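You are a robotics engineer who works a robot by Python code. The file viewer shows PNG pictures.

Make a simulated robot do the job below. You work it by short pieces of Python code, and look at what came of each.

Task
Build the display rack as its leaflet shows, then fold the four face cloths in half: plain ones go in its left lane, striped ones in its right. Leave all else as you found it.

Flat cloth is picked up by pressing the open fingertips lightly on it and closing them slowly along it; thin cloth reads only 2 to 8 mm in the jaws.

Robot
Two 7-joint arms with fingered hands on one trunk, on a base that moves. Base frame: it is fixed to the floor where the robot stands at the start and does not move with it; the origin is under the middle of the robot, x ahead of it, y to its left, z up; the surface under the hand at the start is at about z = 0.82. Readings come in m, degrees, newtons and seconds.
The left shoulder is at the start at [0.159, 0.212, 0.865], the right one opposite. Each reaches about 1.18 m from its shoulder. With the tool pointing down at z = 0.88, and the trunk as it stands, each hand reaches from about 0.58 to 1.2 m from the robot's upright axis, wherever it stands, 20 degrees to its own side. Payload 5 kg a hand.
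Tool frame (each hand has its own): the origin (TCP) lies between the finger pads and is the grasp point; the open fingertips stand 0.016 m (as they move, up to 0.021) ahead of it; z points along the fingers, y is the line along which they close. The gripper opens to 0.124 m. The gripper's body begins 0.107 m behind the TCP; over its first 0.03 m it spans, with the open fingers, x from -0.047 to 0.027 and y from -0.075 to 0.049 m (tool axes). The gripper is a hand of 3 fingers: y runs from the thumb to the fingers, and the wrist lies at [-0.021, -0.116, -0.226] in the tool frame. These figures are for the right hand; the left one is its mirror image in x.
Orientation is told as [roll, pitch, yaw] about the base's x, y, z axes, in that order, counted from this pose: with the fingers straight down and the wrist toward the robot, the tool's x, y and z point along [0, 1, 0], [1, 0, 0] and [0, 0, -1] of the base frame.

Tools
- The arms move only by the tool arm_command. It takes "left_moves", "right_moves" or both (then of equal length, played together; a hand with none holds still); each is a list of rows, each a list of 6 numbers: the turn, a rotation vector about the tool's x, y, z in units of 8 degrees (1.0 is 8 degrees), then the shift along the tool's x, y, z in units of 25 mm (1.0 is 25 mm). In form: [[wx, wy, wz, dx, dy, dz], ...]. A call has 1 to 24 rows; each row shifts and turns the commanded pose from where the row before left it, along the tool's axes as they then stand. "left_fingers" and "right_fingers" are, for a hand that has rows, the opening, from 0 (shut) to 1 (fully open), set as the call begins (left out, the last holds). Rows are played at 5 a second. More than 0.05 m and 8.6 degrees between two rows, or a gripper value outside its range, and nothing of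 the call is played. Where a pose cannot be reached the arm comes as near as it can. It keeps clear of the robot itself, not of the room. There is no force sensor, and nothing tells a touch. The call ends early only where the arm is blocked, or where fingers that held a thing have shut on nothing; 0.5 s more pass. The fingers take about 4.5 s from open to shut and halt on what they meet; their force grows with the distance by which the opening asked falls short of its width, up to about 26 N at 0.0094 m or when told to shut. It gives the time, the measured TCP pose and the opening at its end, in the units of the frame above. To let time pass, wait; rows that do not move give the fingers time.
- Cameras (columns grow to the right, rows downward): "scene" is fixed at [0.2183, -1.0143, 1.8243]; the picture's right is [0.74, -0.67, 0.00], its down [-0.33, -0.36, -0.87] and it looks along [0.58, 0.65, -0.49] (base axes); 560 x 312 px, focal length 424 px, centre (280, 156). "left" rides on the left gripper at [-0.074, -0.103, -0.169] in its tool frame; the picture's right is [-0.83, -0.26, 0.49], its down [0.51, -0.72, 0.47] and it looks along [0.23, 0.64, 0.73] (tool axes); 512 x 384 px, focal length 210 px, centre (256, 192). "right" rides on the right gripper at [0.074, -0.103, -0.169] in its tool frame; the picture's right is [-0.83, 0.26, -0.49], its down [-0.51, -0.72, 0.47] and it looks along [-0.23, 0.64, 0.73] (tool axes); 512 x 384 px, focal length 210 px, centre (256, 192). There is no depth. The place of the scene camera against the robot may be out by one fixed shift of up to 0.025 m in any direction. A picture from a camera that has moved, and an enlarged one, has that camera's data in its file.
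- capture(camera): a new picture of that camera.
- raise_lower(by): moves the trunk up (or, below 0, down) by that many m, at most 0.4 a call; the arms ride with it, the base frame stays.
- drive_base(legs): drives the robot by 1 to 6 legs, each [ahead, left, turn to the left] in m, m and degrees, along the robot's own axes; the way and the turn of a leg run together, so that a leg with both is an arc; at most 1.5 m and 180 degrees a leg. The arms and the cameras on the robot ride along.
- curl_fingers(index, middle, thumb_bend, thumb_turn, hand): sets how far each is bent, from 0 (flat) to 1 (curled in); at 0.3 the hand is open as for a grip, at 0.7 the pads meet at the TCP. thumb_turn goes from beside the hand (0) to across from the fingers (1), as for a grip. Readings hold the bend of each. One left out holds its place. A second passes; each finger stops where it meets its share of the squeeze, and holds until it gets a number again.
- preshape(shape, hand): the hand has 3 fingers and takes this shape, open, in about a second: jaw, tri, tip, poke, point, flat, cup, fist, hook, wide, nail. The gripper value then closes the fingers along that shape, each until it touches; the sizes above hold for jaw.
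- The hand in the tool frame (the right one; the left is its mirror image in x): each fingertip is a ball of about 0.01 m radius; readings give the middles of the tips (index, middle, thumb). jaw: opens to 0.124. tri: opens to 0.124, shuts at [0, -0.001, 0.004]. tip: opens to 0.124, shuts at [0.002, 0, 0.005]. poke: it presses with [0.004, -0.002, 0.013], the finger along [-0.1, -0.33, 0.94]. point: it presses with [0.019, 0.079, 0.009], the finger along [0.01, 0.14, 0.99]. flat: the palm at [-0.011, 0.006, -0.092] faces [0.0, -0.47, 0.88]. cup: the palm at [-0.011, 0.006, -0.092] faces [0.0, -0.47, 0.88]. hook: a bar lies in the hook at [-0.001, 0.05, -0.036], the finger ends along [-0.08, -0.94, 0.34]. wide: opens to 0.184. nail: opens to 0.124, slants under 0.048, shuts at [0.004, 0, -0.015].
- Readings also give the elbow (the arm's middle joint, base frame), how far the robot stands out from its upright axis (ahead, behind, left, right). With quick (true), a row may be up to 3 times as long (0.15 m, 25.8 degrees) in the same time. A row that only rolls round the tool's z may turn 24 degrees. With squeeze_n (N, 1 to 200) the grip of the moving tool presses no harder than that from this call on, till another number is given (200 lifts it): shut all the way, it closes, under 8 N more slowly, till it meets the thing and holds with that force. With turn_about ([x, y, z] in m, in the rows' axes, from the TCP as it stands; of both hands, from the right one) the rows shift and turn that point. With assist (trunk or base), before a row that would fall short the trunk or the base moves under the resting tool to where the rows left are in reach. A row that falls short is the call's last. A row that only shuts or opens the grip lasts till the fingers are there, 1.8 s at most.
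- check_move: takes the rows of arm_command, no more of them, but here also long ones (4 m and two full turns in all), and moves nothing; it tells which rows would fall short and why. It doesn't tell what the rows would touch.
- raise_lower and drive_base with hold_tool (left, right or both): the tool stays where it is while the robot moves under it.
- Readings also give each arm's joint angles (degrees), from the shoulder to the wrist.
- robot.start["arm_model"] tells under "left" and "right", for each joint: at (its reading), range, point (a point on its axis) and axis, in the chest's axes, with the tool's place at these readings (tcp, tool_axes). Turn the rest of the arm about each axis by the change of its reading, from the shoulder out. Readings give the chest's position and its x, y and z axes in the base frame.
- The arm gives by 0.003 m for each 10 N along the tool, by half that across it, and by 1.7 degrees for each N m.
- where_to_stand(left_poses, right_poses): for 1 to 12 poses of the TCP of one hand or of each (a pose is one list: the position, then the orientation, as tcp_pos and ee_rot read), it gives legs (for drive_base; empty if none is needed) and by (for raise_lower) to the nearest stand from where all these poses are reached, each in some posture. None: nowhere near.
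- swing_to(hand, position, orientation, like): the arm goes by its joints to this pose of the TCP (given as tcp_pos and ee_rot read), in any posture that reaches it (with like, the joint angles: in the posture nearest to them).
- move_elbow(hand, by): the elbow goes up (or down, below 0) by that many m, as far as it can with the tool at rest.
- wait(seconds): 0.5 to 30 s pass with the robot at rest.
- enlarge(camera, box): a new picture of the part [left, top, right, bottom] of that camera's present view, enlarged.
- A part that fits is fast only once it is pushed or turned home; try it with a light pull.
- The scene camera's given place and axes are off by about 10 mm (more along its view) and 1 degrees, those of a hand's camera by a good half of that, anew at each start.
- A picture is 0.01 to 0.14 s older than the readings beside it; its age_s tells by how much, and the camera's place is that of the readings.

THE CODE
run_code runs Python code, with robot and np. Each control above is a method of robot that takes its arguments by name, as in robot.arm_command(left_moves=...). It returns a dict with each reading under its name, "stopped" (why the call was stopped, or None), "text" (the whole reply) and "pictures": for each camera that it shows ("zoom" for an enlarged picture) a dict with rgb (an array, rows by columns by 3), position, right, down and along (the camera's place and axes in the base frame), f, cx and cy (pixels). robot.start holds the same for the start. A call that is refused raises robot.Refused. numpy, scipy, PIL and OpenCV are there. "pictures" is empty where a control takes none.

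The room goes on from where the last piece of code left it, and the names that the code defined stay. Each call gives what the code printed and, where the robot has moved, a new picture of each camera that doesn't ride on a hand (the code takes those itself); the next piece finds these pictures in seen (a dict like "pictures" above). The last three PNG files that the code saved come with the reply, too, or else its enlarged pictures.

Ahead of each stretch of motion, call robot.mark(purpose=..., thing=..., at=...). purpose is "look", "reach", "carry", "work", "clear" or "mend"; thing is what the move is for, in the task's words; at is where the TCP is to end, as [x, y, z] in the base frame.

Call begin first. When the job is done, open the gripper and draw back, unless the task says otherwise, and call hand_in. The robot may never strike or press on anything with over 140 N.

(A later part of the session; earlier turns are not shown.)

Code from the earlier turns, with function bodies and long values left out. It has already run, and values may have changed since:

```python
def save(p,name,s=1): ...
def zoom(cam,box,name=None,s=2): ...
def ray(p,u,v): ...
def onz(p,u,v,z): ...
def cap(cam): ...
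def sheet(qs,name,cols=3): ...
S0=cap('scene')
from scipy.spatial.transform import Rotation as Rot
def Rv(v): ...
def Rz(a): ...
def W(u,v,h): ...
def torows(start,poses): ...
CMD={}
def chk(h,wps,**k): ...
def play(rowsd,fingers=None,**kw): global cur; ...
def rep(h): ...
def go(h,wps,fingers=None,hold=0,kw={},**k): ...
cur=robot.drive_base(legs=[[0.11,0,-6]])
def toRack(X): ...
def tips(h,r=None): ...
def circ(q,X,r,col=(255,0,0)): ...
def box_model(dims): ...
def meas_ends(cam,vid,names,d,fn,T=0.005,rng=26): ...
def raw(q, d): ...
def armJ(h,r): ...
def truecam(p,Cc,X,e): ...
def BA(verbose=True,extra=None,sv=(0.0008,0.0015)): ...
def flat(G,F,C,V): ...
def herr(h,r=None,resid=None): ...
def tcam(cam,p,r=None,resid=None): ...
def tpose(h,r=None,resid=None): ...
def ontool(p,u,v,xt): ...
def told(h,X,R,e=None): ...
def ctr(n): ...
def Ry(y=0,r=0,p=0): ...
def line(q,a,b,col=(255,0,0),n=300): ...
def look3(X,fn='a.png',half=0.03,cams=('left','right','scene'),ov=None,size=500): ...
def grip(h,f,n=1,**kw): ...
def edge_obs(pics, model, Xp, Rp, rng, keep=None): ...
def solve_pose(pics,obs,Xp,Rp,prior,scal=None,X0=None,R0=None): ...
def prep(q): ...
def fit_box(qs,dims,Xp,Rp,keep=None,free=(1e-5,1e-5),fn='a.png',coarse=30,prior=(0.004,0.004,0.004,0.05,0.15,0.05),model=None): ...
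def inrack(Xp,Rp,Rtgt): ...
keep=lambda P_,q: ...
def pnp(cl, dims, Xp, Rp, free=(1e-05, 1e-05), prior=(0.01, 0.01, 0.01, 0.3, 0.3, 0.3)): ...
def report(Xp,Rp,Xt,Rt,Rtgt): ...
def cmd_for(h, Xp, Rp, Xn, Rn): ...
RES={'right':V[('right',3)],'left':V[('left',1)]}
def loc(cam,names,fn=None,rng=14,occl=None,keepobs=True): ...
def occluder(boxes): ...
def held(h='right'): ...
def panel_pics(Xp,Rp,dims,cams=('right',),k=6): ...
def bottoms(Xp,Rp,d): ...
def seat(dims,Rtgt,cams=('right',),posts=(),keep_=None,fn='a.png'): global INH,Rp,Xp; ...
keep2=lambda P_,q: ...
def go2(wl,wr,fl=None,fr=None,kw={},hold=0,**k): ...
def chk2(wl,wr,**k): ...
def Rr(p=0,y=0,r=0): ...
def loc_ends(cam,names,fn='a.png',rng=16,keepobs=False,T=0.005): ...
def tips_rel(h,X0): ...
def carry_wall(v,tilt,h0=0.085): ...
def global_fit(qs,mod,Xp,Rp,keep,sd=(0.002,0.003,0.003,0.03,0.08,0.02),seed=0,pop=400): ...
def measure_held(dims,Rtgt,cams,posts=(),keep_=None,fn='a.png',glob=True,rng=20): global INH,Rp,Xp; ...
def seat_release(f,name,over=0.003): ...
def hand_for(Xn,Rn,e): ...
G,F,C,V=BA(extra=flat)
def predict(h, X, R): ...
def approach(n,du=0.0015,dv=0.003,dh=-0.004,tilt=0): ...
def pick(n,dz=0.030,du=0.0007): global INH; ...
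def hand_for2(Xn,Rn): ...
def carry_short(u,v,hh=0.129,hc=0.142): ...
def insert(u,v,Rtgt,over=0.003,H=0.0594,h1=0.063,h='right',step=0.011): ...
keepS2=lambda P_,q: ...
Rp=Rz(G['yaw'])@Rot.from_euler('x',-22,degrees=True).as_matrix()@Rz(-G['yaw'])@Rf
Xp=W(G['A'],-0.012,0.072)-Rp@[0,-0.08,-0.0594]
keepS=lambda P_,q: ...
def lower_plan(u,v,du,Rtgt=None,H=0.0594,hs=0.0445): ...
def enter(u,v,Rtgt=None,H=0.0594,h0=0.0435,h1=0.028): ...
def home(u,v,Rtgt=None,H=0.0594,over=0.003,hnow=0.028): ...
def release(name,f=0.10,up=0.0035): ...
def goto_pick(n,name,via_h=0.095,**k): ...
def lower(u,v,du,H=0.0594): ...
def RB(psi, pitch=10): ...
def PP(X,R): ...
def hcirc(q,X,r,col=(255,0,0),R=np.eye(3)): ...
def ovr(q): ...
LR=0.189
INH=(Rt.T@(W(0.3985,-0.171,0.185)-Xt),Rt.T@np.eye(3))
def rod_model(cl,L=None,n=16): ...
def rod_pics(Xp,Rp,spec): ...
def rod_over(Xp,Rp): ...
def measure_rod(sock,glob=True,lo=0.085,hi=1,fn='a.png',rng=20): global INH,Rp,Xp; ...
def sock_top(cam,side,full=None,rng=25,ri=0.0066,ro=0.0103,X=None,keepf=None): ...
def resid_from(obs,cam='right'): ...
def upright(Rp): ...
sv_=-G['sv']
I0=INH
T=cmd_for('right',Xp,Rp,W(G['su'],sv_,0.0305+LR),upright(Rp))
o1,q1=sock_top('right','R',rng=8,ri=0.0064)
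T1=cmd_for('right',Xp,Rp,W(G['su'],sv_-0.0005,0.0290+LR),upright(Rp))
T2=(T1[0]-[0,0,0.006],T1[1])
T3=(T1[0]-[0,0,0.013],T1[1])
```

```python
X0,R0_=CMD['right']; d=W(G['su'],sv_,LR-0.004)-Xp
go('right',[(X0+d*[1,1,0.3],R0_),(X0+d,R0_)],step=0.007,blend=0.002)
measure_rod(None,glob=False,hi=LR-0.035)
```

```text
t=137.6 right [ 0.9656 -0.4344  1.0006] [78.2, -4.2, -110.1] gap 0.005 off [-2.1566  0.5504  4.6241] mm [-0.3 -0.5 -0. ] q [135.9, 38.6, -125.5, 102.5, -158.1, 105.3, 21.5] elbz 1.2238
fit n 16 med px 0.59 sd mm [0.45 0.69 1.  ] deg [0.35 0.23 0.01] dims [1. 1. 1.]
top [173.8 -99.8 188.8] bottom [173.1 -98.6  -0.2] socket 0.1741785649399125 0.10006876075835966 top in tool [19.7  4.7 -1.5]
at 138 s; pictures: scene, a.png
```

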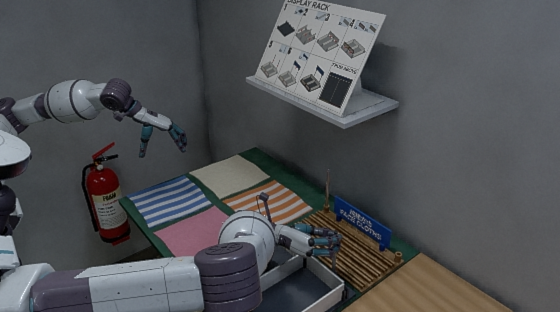

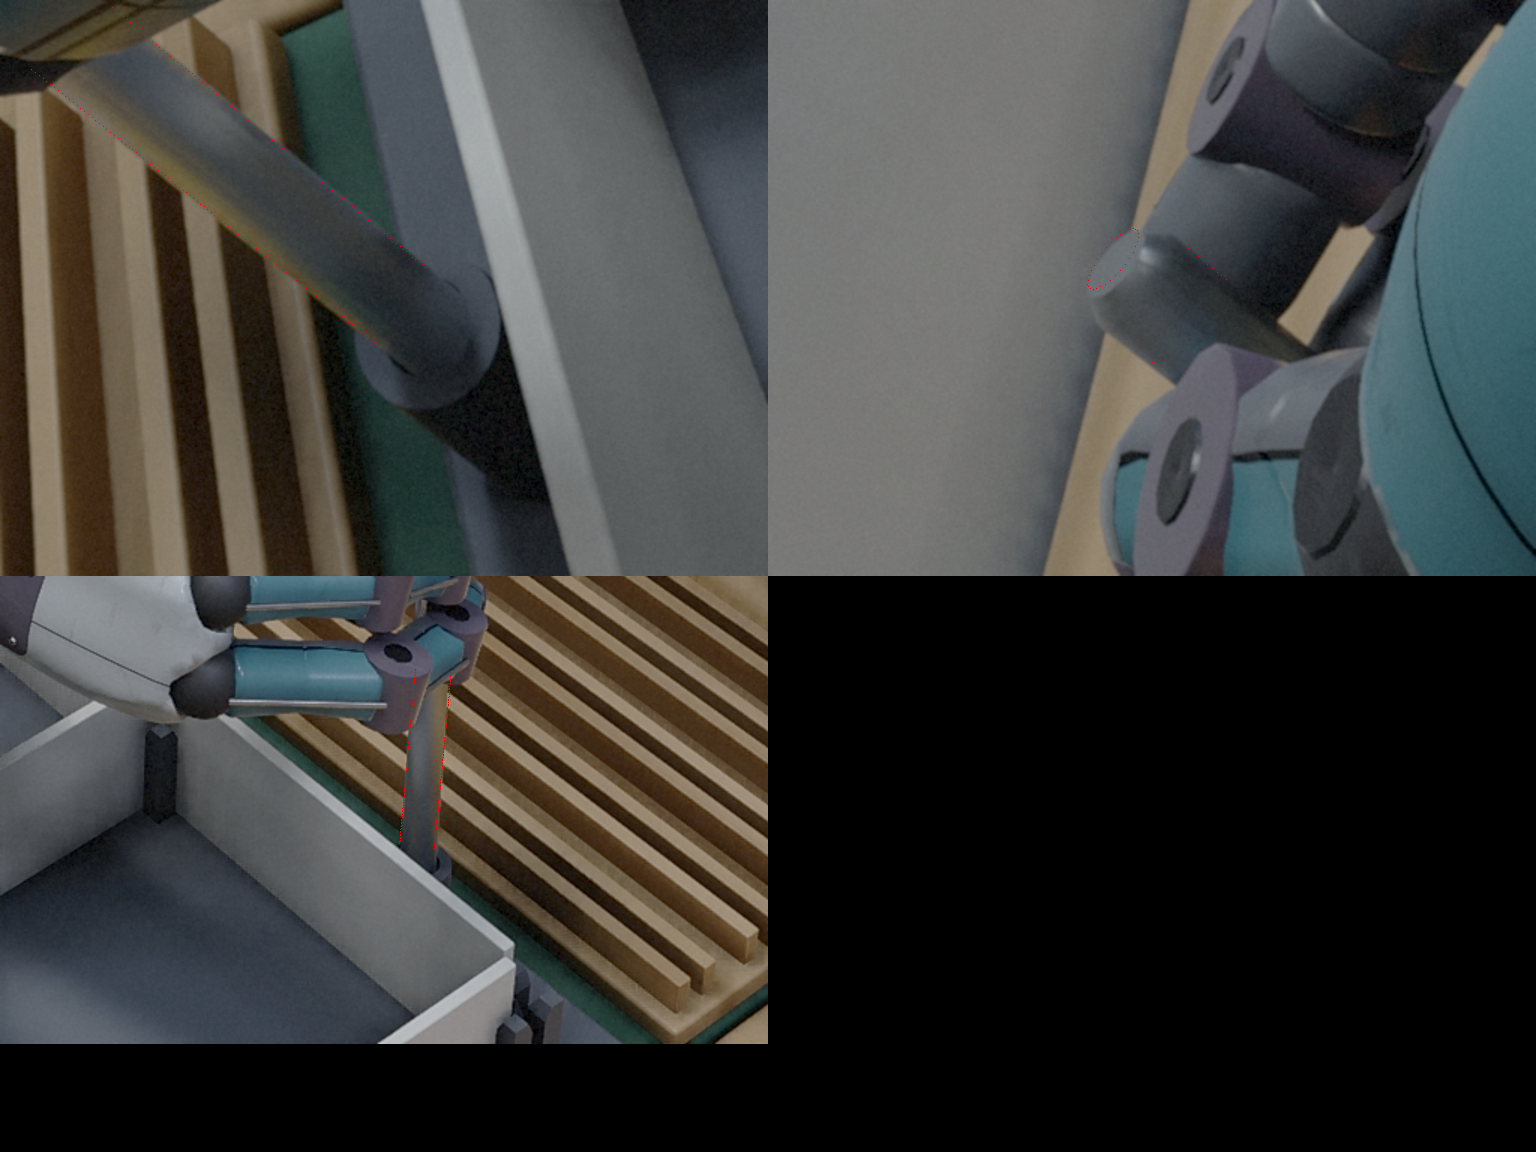

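```python
X0,R0_=CMD['right']; robot.mark(purpose='clear',thing='right rod',at=list(X0-R0_[:,2]*0.05))
go('right',[(X0+[0,0,0.003],R0_)],n=1,ease=False); grip('right',0.25)
X0,R0_=CMD['right']
Rb=RB(-14,5); Xr=W(0.398,0.159,0.163); Tg=(Xr-Rb@[-0.002,0,0.0043]-[0.002,0,0.003],Rb); pre=Tg[0]-Rb[:,2]*0.05
a=X0-R0_[:,2]*0.045
wr=[(a,R0_),(a+[0.0,0.09,0.005],R0_),(pre-Rb[:,2]*0.07+[0,-0.02,0],Rb),(pre,Rb)]
chk('right',wr+[Tg],step=0.035,blend=0.02)
Ts=(W(G['su'],G['sv'],0.165),Rb); chk('right',[(Ts[0]+[0,0,0.07],Rb),Ts],step=0.035)
```

```text
t=138.3 right [ 0.9667 -0.4343  1.0006] [78.0, -4.2, -110.1] gap 0.005 off [-1.0566  0.6504  1.6241] mm [-0.2 -0.3 -0.1] q [136.8, 38.3, -126.3, 102.5, -157.2, 105.0, 21.9] elbz 1.2291
t=139.9 right [ 0.9663 -0.4351  0.9997] [77.8, -4.1, -110.1] gap 0.0333 off [-1.4566 -0.1496  0.7241] mm [-0.1 -0.1 -0.1] q [136.8, 38.3, -126.3, 102.6, -157.1, 105.0, 21.9] elbz 1.2291
[[0.0088, 0.0244, 0.005], [-0.0168, 0.0252, 0.004], [-0.0003, -0.0271, 0.0027]]
16 rows; every row is in reach
right fingertips at the last pose, as now bent (base frame): [[1.2, -0.217, 1.008], [1.197, -0.216, 0.984], [1.21, -0.166, 1.0]]
11 rows; every row is in reach
right fingertips at the last pose, as now bent (base frame): [[0.979, -0.264, 1.011], [0.976, -0.263, 0.986], [0.989, -0.213, 1.002]]
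at 140 s; pictures: scene
```

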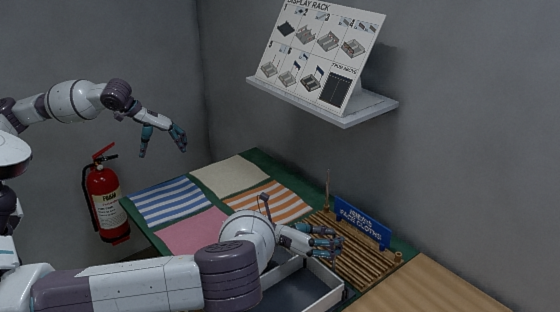

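```python
robot.mark(purpose='reach',thing='left rod',at=list(Tg[0]))
go('right',wr,fingers=0.30,step=0.032,blend=0.018)
RES['right']=np.array([0.002,-0.001,0.0005,0,0,0]); Xt,Rt=tpose('right',resid=RES['right'])
def ovr(q):
    for t in cur['right_fingertips']: circ(q,Xt+Rt@t,0.0095,(0,255,0))
    for u,v,h0,h1 in((0.398,0.159,0.022,0.185),(G['su'],-G['sv'],0.0275,0.189)):
        hcirc(q,W(u,v,h1),0.0039); hcirc(q,W(u,v,h0),0.0103); hcirc(q,W(u,v,h1-0.004),0.0058)
a=look3(W(0.398,0.159,0.183),'a.png',half=0.02,cams=('right','scene','left'),ov=ovr)
b=look3(W(0.398,0.159,0.022),'b.png',half=0.025,cams=('right','scene','left'),ov=ovr)
c=look3(Xt,'c.png',half=0.045,cams=('right','scene','left'),ov=ovr)
```

```text
t=143.6 right [ 1.1521 -0.1786  1.0042] [85.2, 0.0, -104.1] gap 0.0377 off [-0.7601 -0.3406  0.838 ] mm [-0.  -0.2 -0.1] q [128.9, 3.3, -125.0, 62.1, -149.8, 94.0, 24.3] elbz 1.1871
at 144 s; pictures: scene, a.png, b.png, c.png
```

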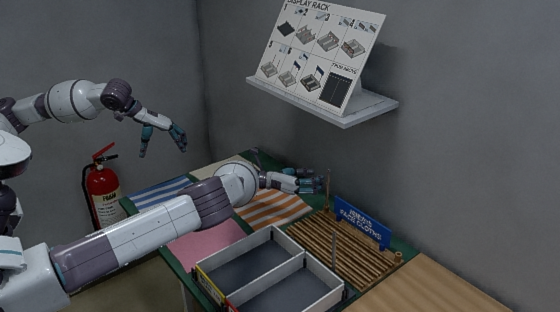

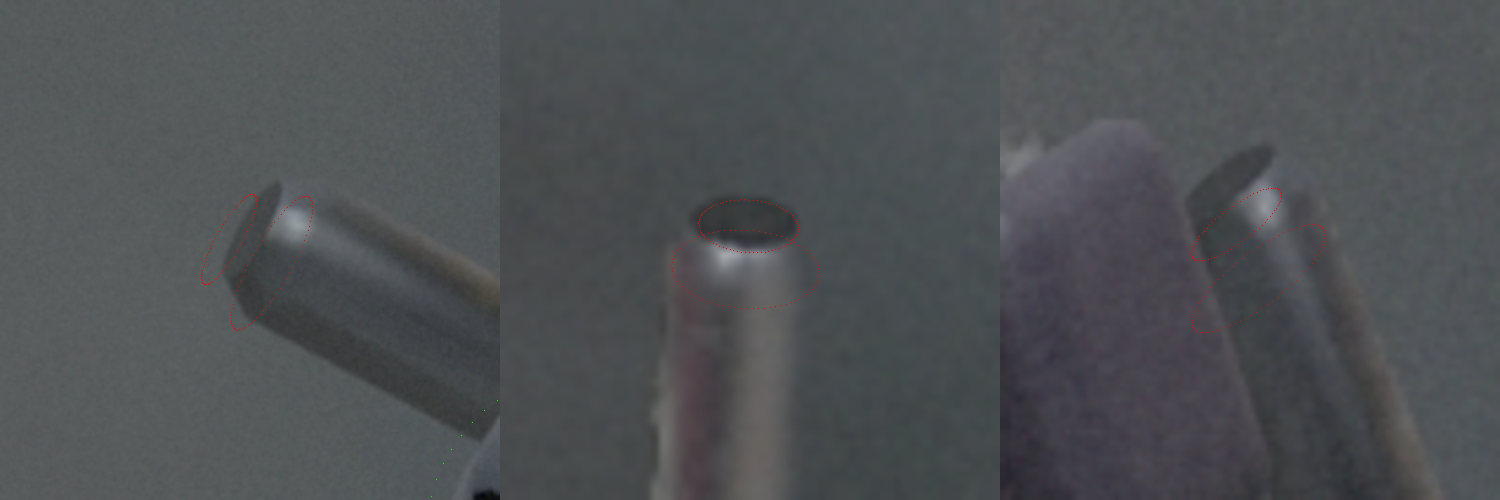

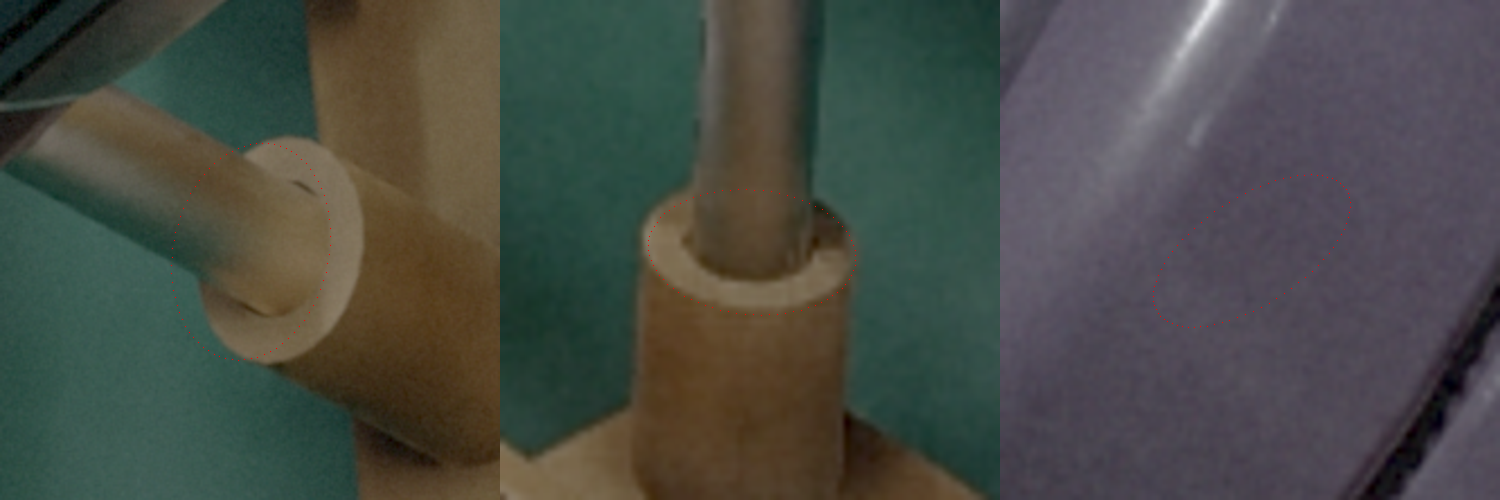

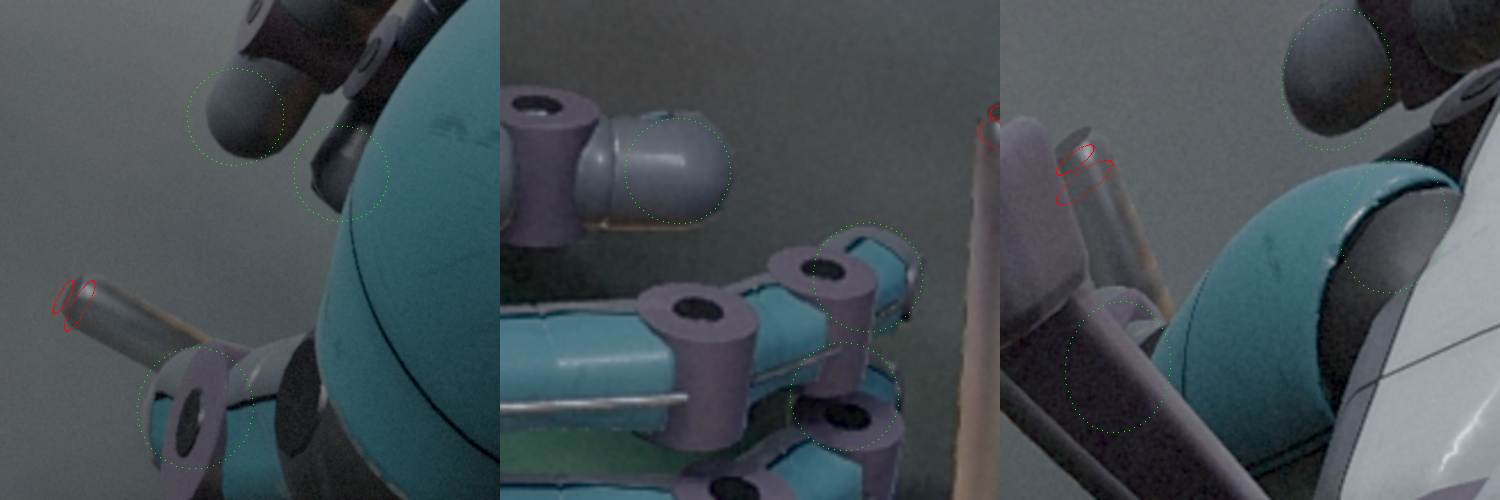

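```python
Xr=W(0.3978,0.1593,0.163); d=Xr-(Xt+Rt@[-0.002,-0.0003,0.0047])
X0,R0_=CMD['right']; go('right',[(X0+d,R0_)],step=0.014)
Xt,Rt=tpose('right',resid=RES['right']); print('rod in tool',Rt.T@(Xr-Xt))
grip('right',0,squeeze_n=14)
Xt,Rt=tpose('right',resid=RES['right']); X0,R0_=CMD['right']
INH=(Rt.T@(W(0.398,0.159,0.185)-Xt),Rt.T@np.eye(3)); sv_=G['sv']
dd=W(G['su']+0.003,sv_,0.045+LR)-W(0.398,0.159,0.185); dirn=dd*[1,1,0]/np.linalg.norm(dd[:2])
wr=[(X0+[0,0,0.05],R0_),(X0+[0,0,0.062]+dirn*0.04,R0_),(X0+dd-dirn*0.03+[0,0,0.01],R0_),(X0+dd,R0_)]
robot.mark(purpose='carry',thing='left rod',at=list(X0+dd-[0,0,0.045]))
go('right',wr,step=0.022,blend=0.012)
RES['right']=np.array([0.003,-0.0015,0.0005,0,0,0])
o1,q1=sock_top('right','L',ri=0.0064); o2,q2=sock_top('right','L',X=W(0.398,0.159,0.022),ri=0.0063); sheet([q1,q2],'b.png',cols=2); resid_from([o1,o2])
measure_rod(None)
```

```text
t=145.0 right [ 1.2008 -0.1915  0.9975] [85.3, 0.1, -104.1] gap 0.0377 off [-0.2985 -1.0251  1.2681] mm [ 0.  -0.3 -0.1] q [125.3, -0.6, -125.3, 48.0, -150.3, 85.9, 20.5] elbz 1.1562
rod in tool [-0.0026 -0.0008  0.0041]
t=147.4 right [ 1.2007 -0.1912  0.9976] [85.3, 0.1, -104.1] gap 0.0055 off [-0.3985 -0.7251  1.3681] mm [ 0.  -0.3 -0.1] q [125.3, -0.6, -125.3, 48.1, -150.3, 86.0, 20.5] elbz 1.1559
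[[0.0093, 0.0099, 0.0047], [-0.0147, 0.0111, 0.0053], [0.0002, -0.0159, 0.0044]]
t=150.9 right [ 0.9764 -0.2373  1.0456] [85.2, 0.0, -104.1] gap 0.0055 off [-1.0282  0.1492  0.3681] mm [-0.  -0.2 -0.1] q [141.7, 18.5, -128.9, 101.9, -146.1, 110.4, 36.2] elbz 1.286
right sock [-2.2  0.3] 2.93
right sock [-2.1 -0.5] 3.11
resid [ 2.7 -1.2  0.3] [-0.09  0.02  0.02] [-0.2 -0.   0.2  0. ]
global [np.float64(0.636), np.float64(0.631), np.float64(0.63), np.float64(0.629)]
fit n 21 med px 0.32 sd mm [0.39 0.35 1.  ] deg [0.16 0.18 0.01] dims [1. 1. 1.]
top [177.  104.7 232.2] bottom [184.4  92.5  43.8] socket 0.1741785649399125 0.10006876075835966 top in tool [19.4 -4.4  2. ]
at 151 s; pictures: scene, b.png, a.png
```

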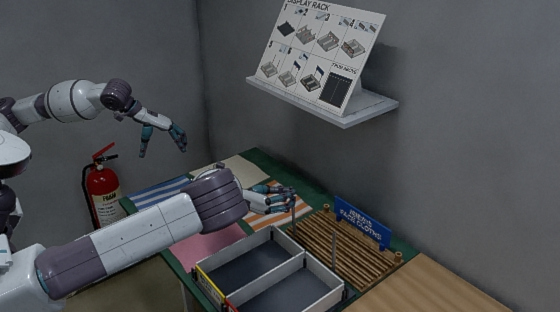

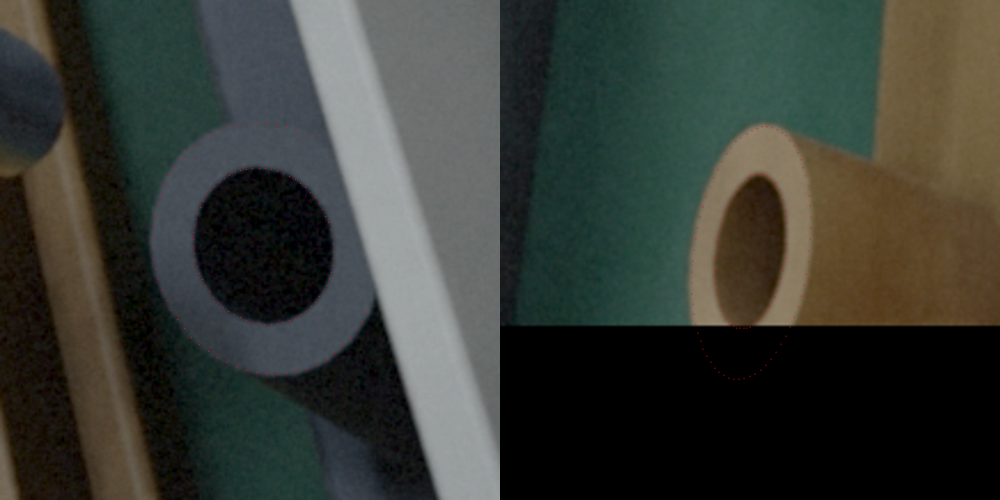

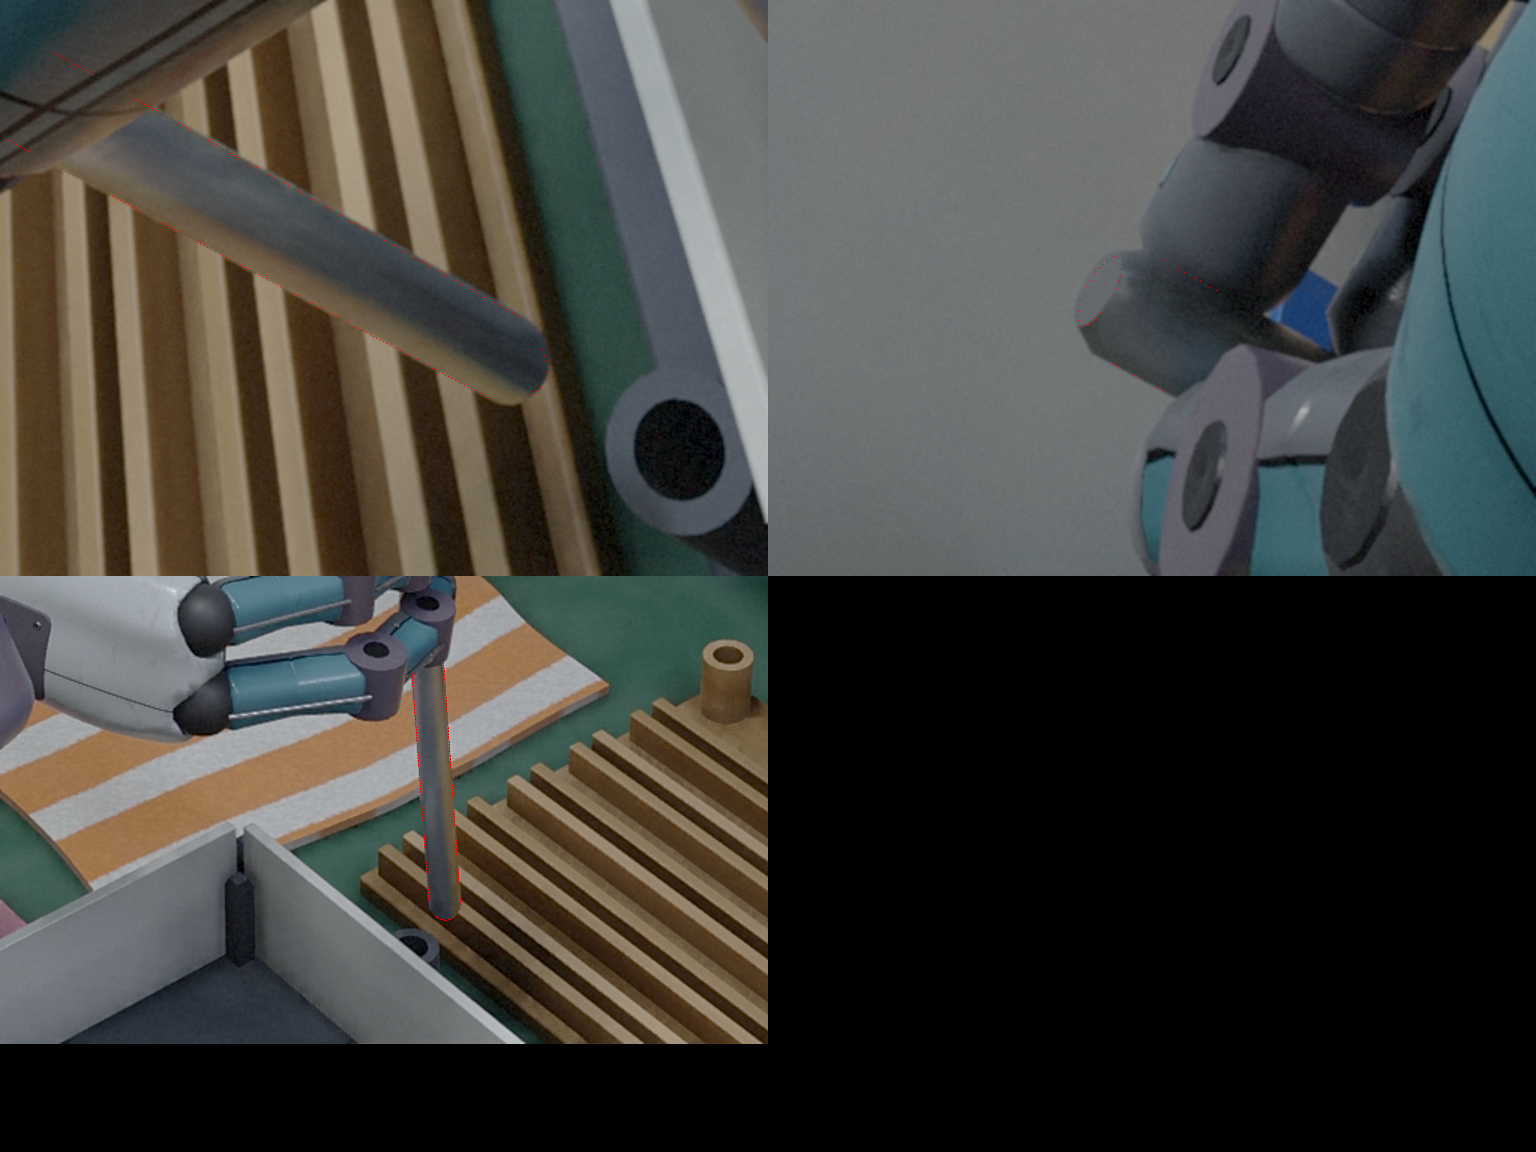

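```python
T=cmd_for('right',Xp,Rp,W(G['su'],sv_,0.031+LR),upright(Rp))
t=robot.check_move(right_moves=torows(CMD['right'],[T,(T[0]-[0,0,0.035],T[1])]))['text']; print(t)
if t.startswith('every'):
    I0=INH; go('right',[T],step=0.008,ang=1.6)
    o1,q1=sock_top('right','L',rng=10,ri=0.0064); sheet([q1],'b.png',cols=1); resid_from([o1])
    measure_rod(None,glob=False); print(I0[1][:,2],INH[1][:,2])
```

```text
every row is in reach
right fingertips at the last pose, as now bent (base frame): [[0.976, -0.251, 1.006], [0.973, -0.251, 0.982], [0.98, -0.226, 0.999]]
t=152.2 right [ 0.9727 -0.2402  1.0338] [82.4, 3.2, -104.3] gap 0.0055 off [-0.7879  0.1283  0.7809] mm [-0.1 -0.3 -0.2] q [141.1, 20.0, -127.1, 102.7, -144.2, 108.9, 36.6] elbz 1.2809
right sock [ 0.7 -1.2] 2.17
resid [ 2.2 -0.8  1.2] [-0.04 -0.07 -0.  ] [-0.1 -0. ]
fit n 20 med px 0.39 sd mm [0.5  0.45 1.  ] deg [0.19 0.21 0.01] dims [1. 1. 1.]
top [174.6  99.5 221.3] bottom [174.6 100.1  32.3] socket 0.1741785649399125 0.10006876075835966 top in tool [19.6 -3.4  3.1]
[ 0.9906 -0.0545 -0.1256] [ 0.9911 -0.0524 -0.122 ]
at 152 s; pictures: scene, b.png, a.png
```

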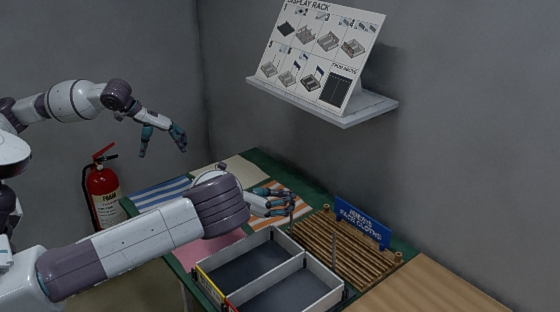

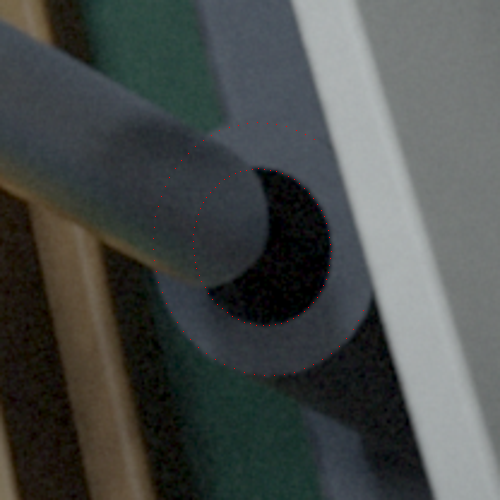

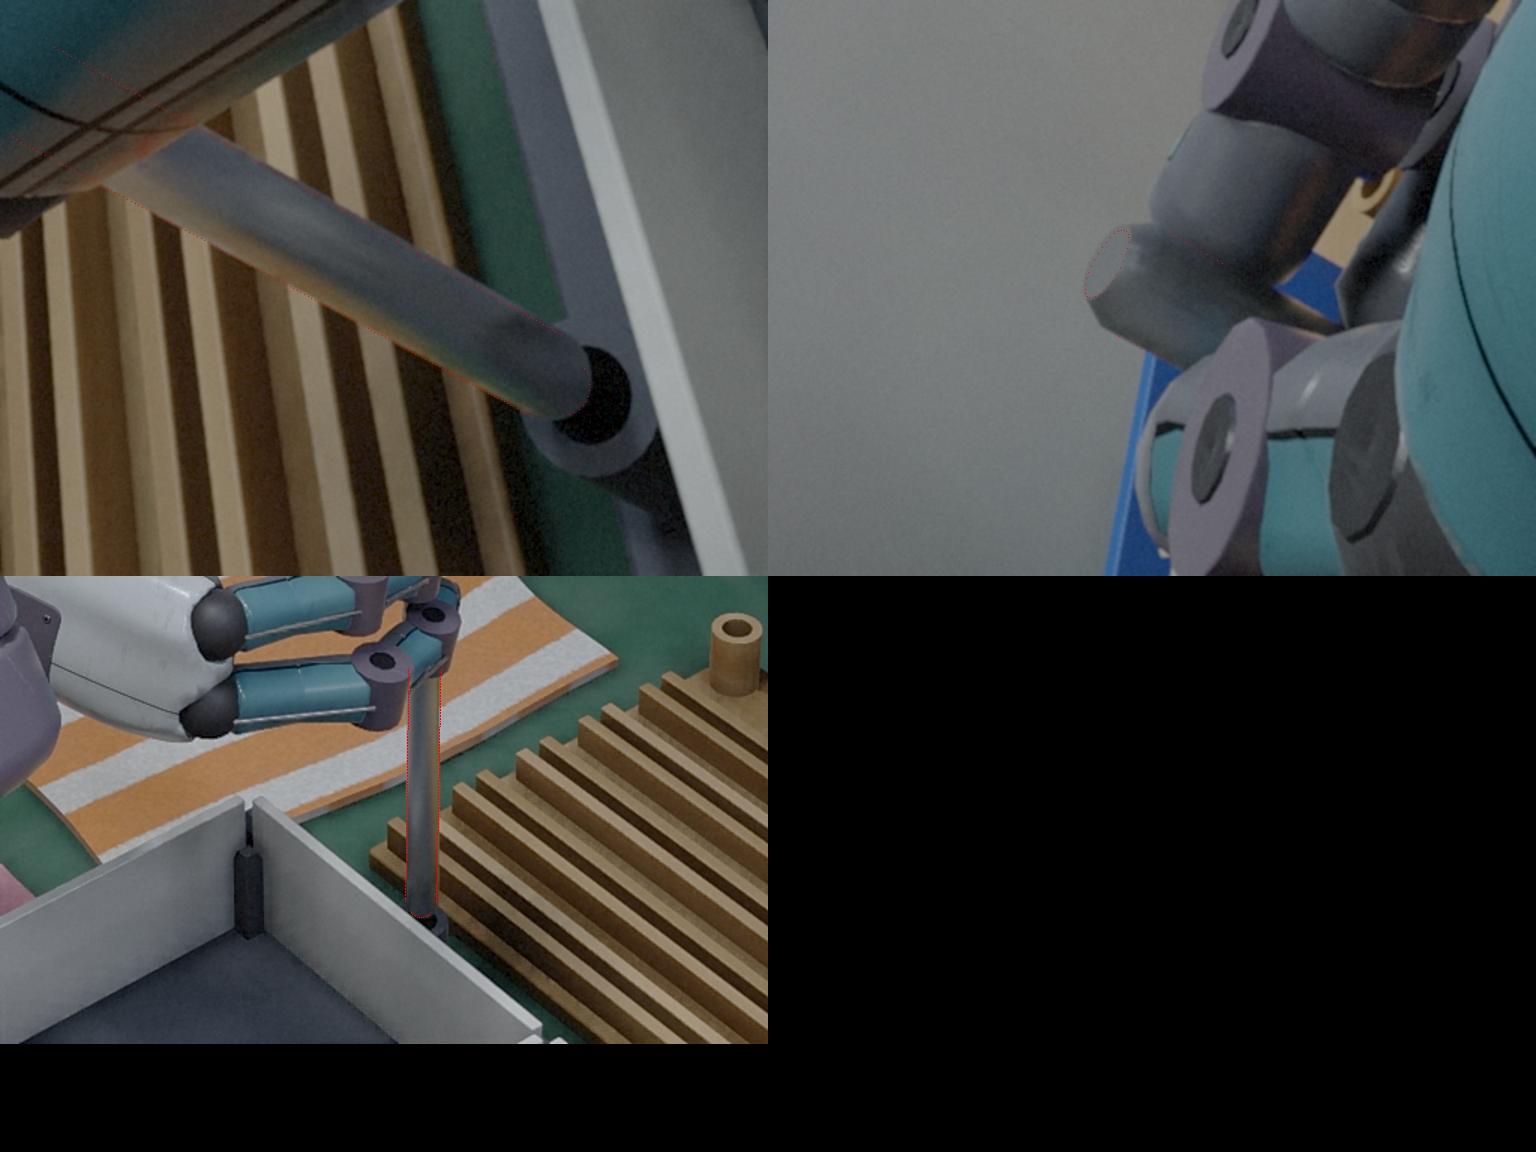

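```python
robot.mark(purpose='work',thing='left rod into its socket',at=list(CMD['right'][0]-[0,0,0.033]))
X0,R0_=CMD['right']; go('right',[(X0+[-0.0003,0.0002,-0.0323-0.002],R0_)],step=0.007)
measure_rod(None,glob=False,hi=LR-0.04)
```

```text
t=153.8 right [ 0.9729 -0.2404  1.0011] [82.5, 3.2, -104.3] gap 0.0057 off [-0.2879 -0.2717  2.3809] mm [-0.1 -0.4 -0.2] q [138.3, 19.3, -128.0, 101.5, -145.7, 108.9, 38.5] elbz 1.259
fit n 12 med px 0.57 sd mm [0.81 0.72 1.  ] deg [0.34 0.38 0.01] dims [1. 1. 1.]
top [175.4  99.7 188.7] bottom [173.7 101.3  -0.3] socket 0.1741785649399125 0.10006876075835966 top in tool [19.6 -3.9  3.5]
at 154 s; pictures: scene, a.png
```

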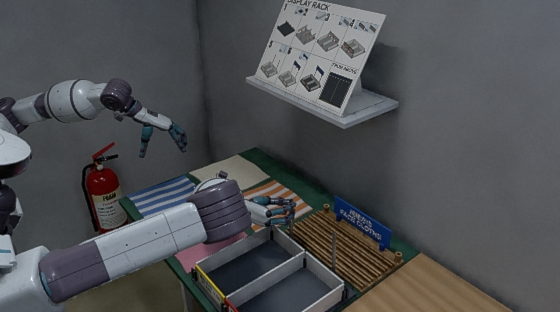

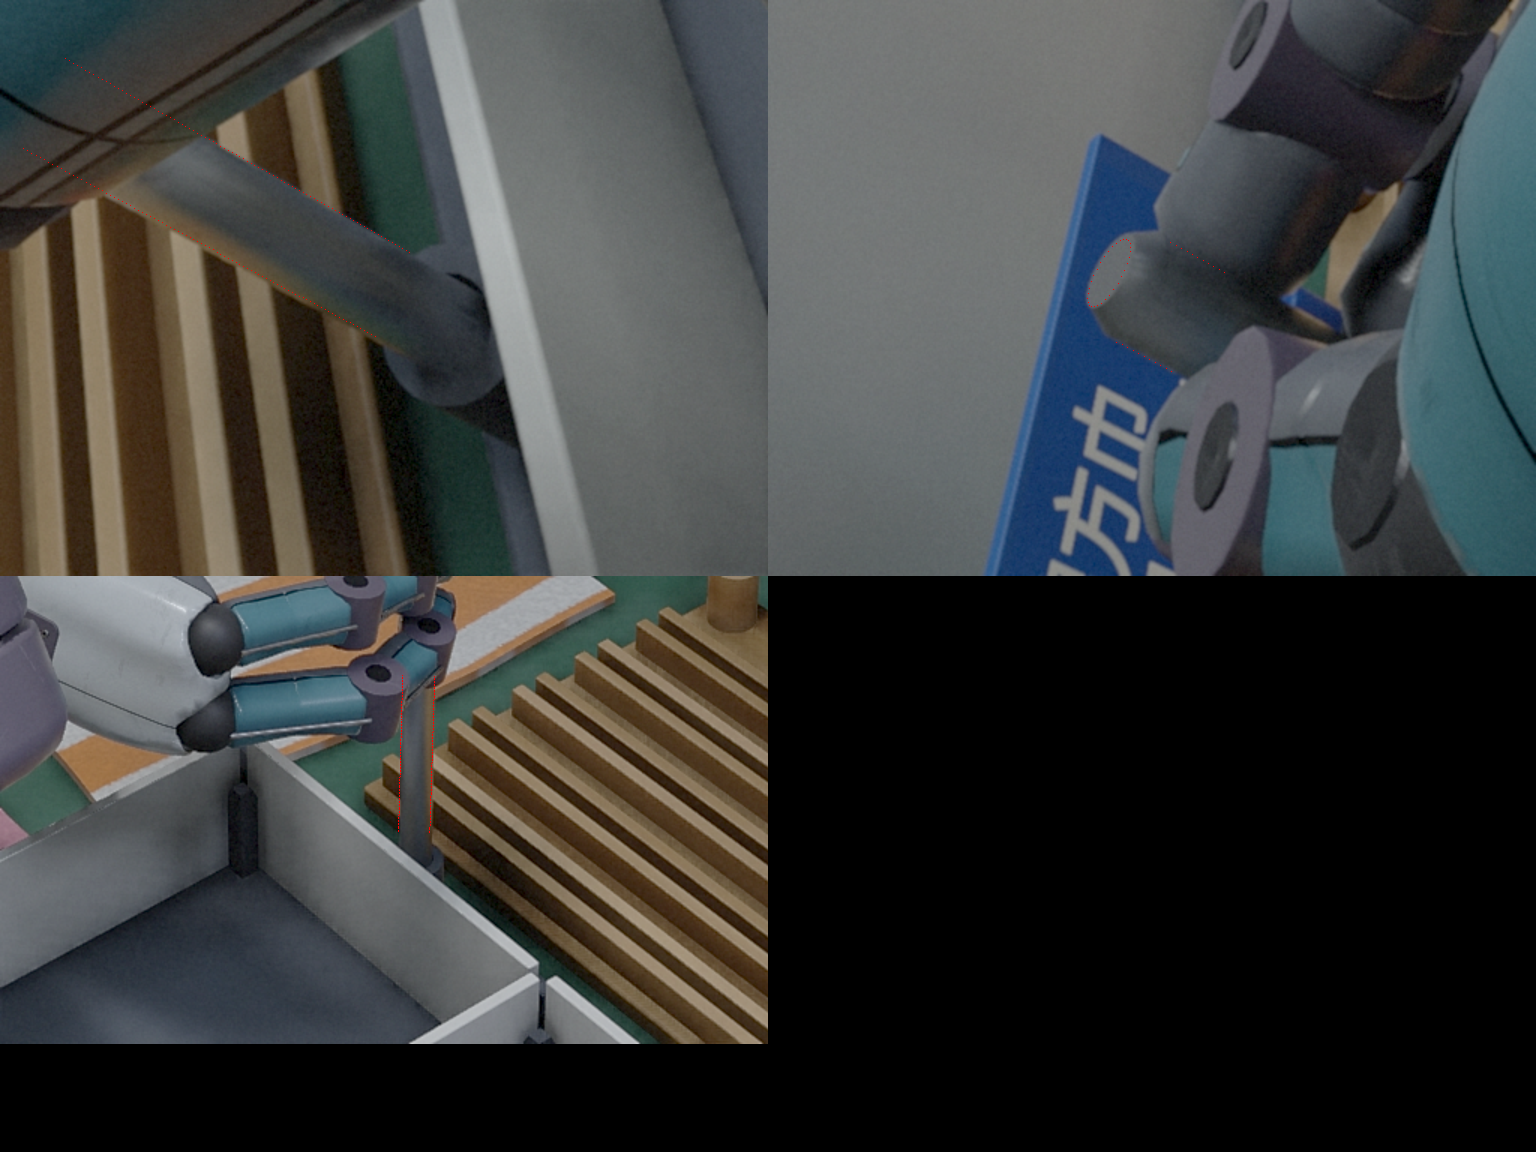

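```python
zs1=tcam('scene',zoom('scene',[320,85,413,137],'a.png',2.5))
zs2=tcam('scene',zoom('scene',[360,215,453,267],'b.png',2.5))
save(cap('left'),'c.png',2)
```

```text
at 154 s; pictures: a.png, b.png, c.png
```

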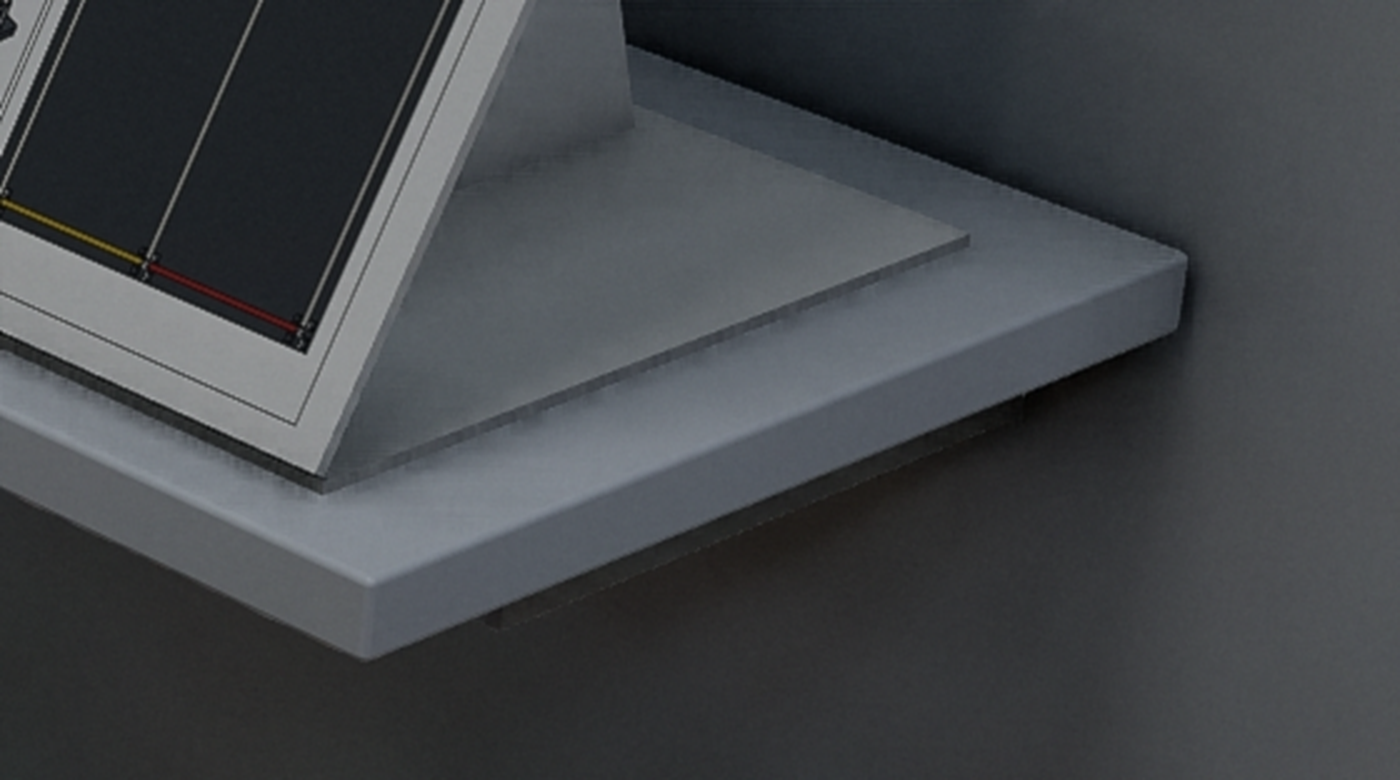

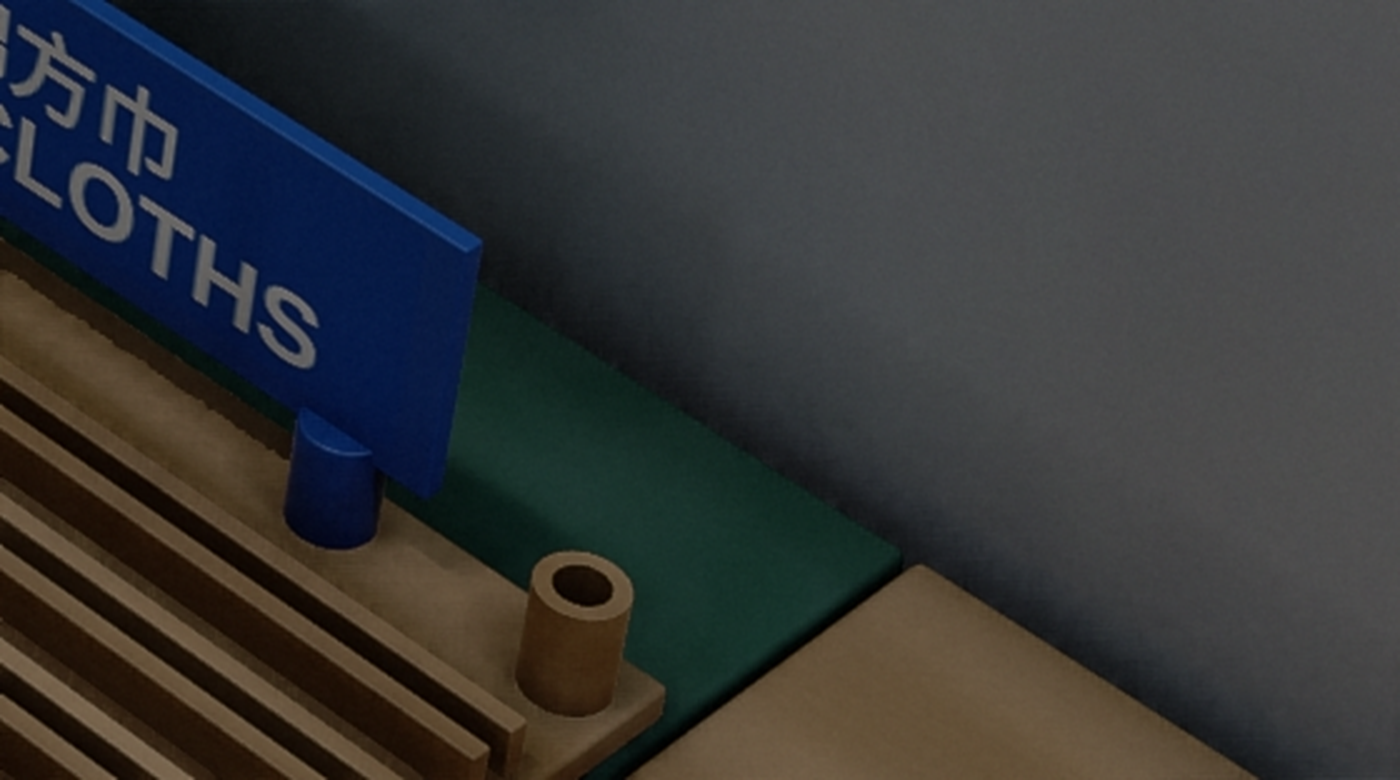

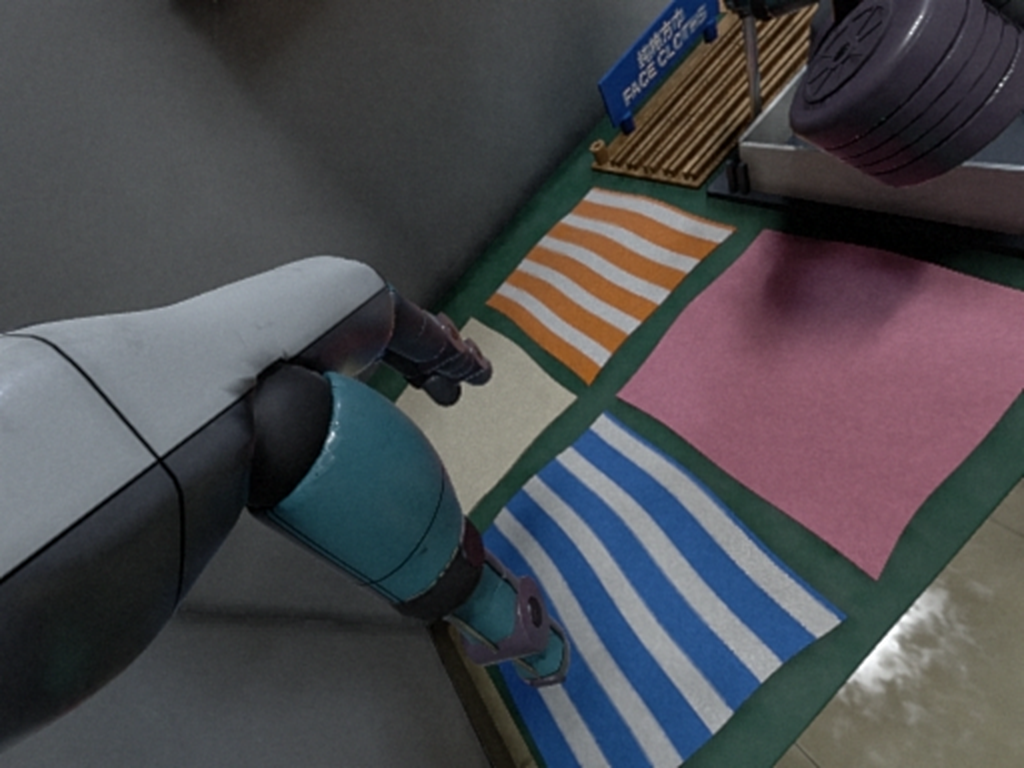

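```python
def onu(p,u,v,uu):
    o,d=ray(p,u,v); o=toRack(o); d=Rz(-G['yaw'])@d; return o+d*(uu-o[0])/d[0]
tb=toRack(onz(zs2,900/2.5,550/2.5,G['z']-0.011)); print('table corner',tb,toRack(onz(zs2,600/2.5,360/2.5,G['z']-0.011)))
for uw in(tb[0],tb[0]+0.012,tb[0]+0.025):
    c=onu(zs1,1186/2.5,257/2.5,uw); f=toRack(onz(zs1,372/2.5,585/2.5,G['z']+c[2])); print('back corner',c,'front corner',f,'under',onu(zs1,368/2.5,662/2.5,f[0]),'left front',toRack(onz(tcam('scene',S0),246,78,G['z']+c[2])))
    o,d=ray(zs1,502/2.5,628/2.5); o=toRack(o); d=Rz(-G['yaw'])@d; print('   bracket',[o+d*(f[1]+k-o[1])/d[1] for k in(0.02,0.04)])
print('sign',onu(zs2,468/2.5,252/2.5,0.3967-0.003),onu(zs2,428/2.5,500/2.5,0.3967-0.003),onu(zs2,482/2.5,241/2.5,0.3967+0.003))
print('sleeve',onu(zs2,298/2.5,409/2.5,0.3967-0.003),onu(zs2,371/2.5,453/2.5,0.3967-0.003),toRack(onz(zs2,331/2.5,518/2.5,G['z']-0.004)))
Xt,Rt=tpose('right',resid=RES['right'])
for k,Xs in(('wrist',[-0.021,-0.116,-0.226]),): print(k,toRack(Xt+Rt@Xs))
```

```text
table corner [ 0.4951 -0.1894 -0.011 ] [ 0.4945 -0.1079 -0.011 ]
back corner [ 0.4951 -0.0211  0.4739] front corner [ 0.2574 -0.0216  0.4739] under [ 0.2574 -0.0222  0.4585] left front [0.2571 0.4479 0.4739]
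   bracket [array([ 0.3182, -0.0016,  0.4384]), array([0.3418, 0.0184, 0.4232])]
back corner [ 0.5071 -0.0129  0.468 ] front corner [ 0.2666 -0.0134  0.468 ] under [ 0.2666 -0.014   0.4523] left front [0.2663 0.4615 0.468 ]
   bracket [array([0.3278, 0.0066, 0.4322]), array([0.3514, 0.0266, 0.417 ])]
back corner [ 0.5201 -0.004   0.4615] front corner [ 0.2766 -0.0046  0.4615] under [ 0.2766 -0.0052  0.4457] left front [0.2763 0.4763 0.4615]
   bracket [array([0.3383, 0.0154, 0.4255]), array([0.3619, 0.0354, 0.4103])]
sign [ 0.3937 -0.133   0.0925] [ 0.3937 -0.1334  0.0227] [ 0.3997 -0.1321  0.0917]
sleeve [ 0.3937 -0.0972  0.0236] [ 0.3937 -0.1174  0.025 ] [ 0.398  -0.1071 -0.004 ]
wrist [-0.0314  0.2548  0.1825]
at 154 s; pictures: none, as the robot has not moved
```

```python
X0,R0_=CMD['right']; robot.mark(purpose='clear',thing='left rod',at=list(X0-R0_[:,2]*0.05))
grip('right',0.25,squeeze_n=200)
Xs=W(0.3972,-0.007,0.092); Rg=Rr(-5); Tg=(Xs+Rz(G['yaw'])@[0.0005,0.003,-0.010]-[0.0003,0,0.0035],Rg)
def mix(Ra,Rb,t): return Ra@Rv(Rot.from_matrix(Ra.T@Rb).as_rotvec()*t)
a=X0-R0_[:,2]*0.04
wr=[(a+[0,0,0.005],R0_),(W(0.125,0.09,0.25),mix(R0_,Rg,0.25)),(W(0.19,0.01,0.255),mix(R0_,Rg,0.85)),(W(0.30,-0.004,0.165),Rg),(Tg[0]+[-0.01,0,0.045],Rg),(Tg[0]+[0,0,0.034],Rg)]
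chk('right',wr+[Tg],step=0.035,blend=0.018)
```

```text
t=155.3 right [ 0.9723 -0.2402  0.9989] [82.4, 3.2, -104.3] gap 0.031 off [-0.8879 -0.0717  0.1809] mm [-0.1 -0.3 -0.2] q [138.2, 19.2, -128.1, 101.5, -145.7, 108.9, 38.5] elbz 1.2581
[[0.01, 0.0247, 0.0052], [-0.0163, 0.0251, 0.0043], [-0.0006, -0.0271, 0.0036]]
27 rows; every row is in reach
right fingertips at the last pose, as now bent (base frame): [[1.223, -0.348, 0.914], [1.221, -0.373, 0.914], [1.171, -0.354, 0.91]]
at 155 s; pictures: scene
```

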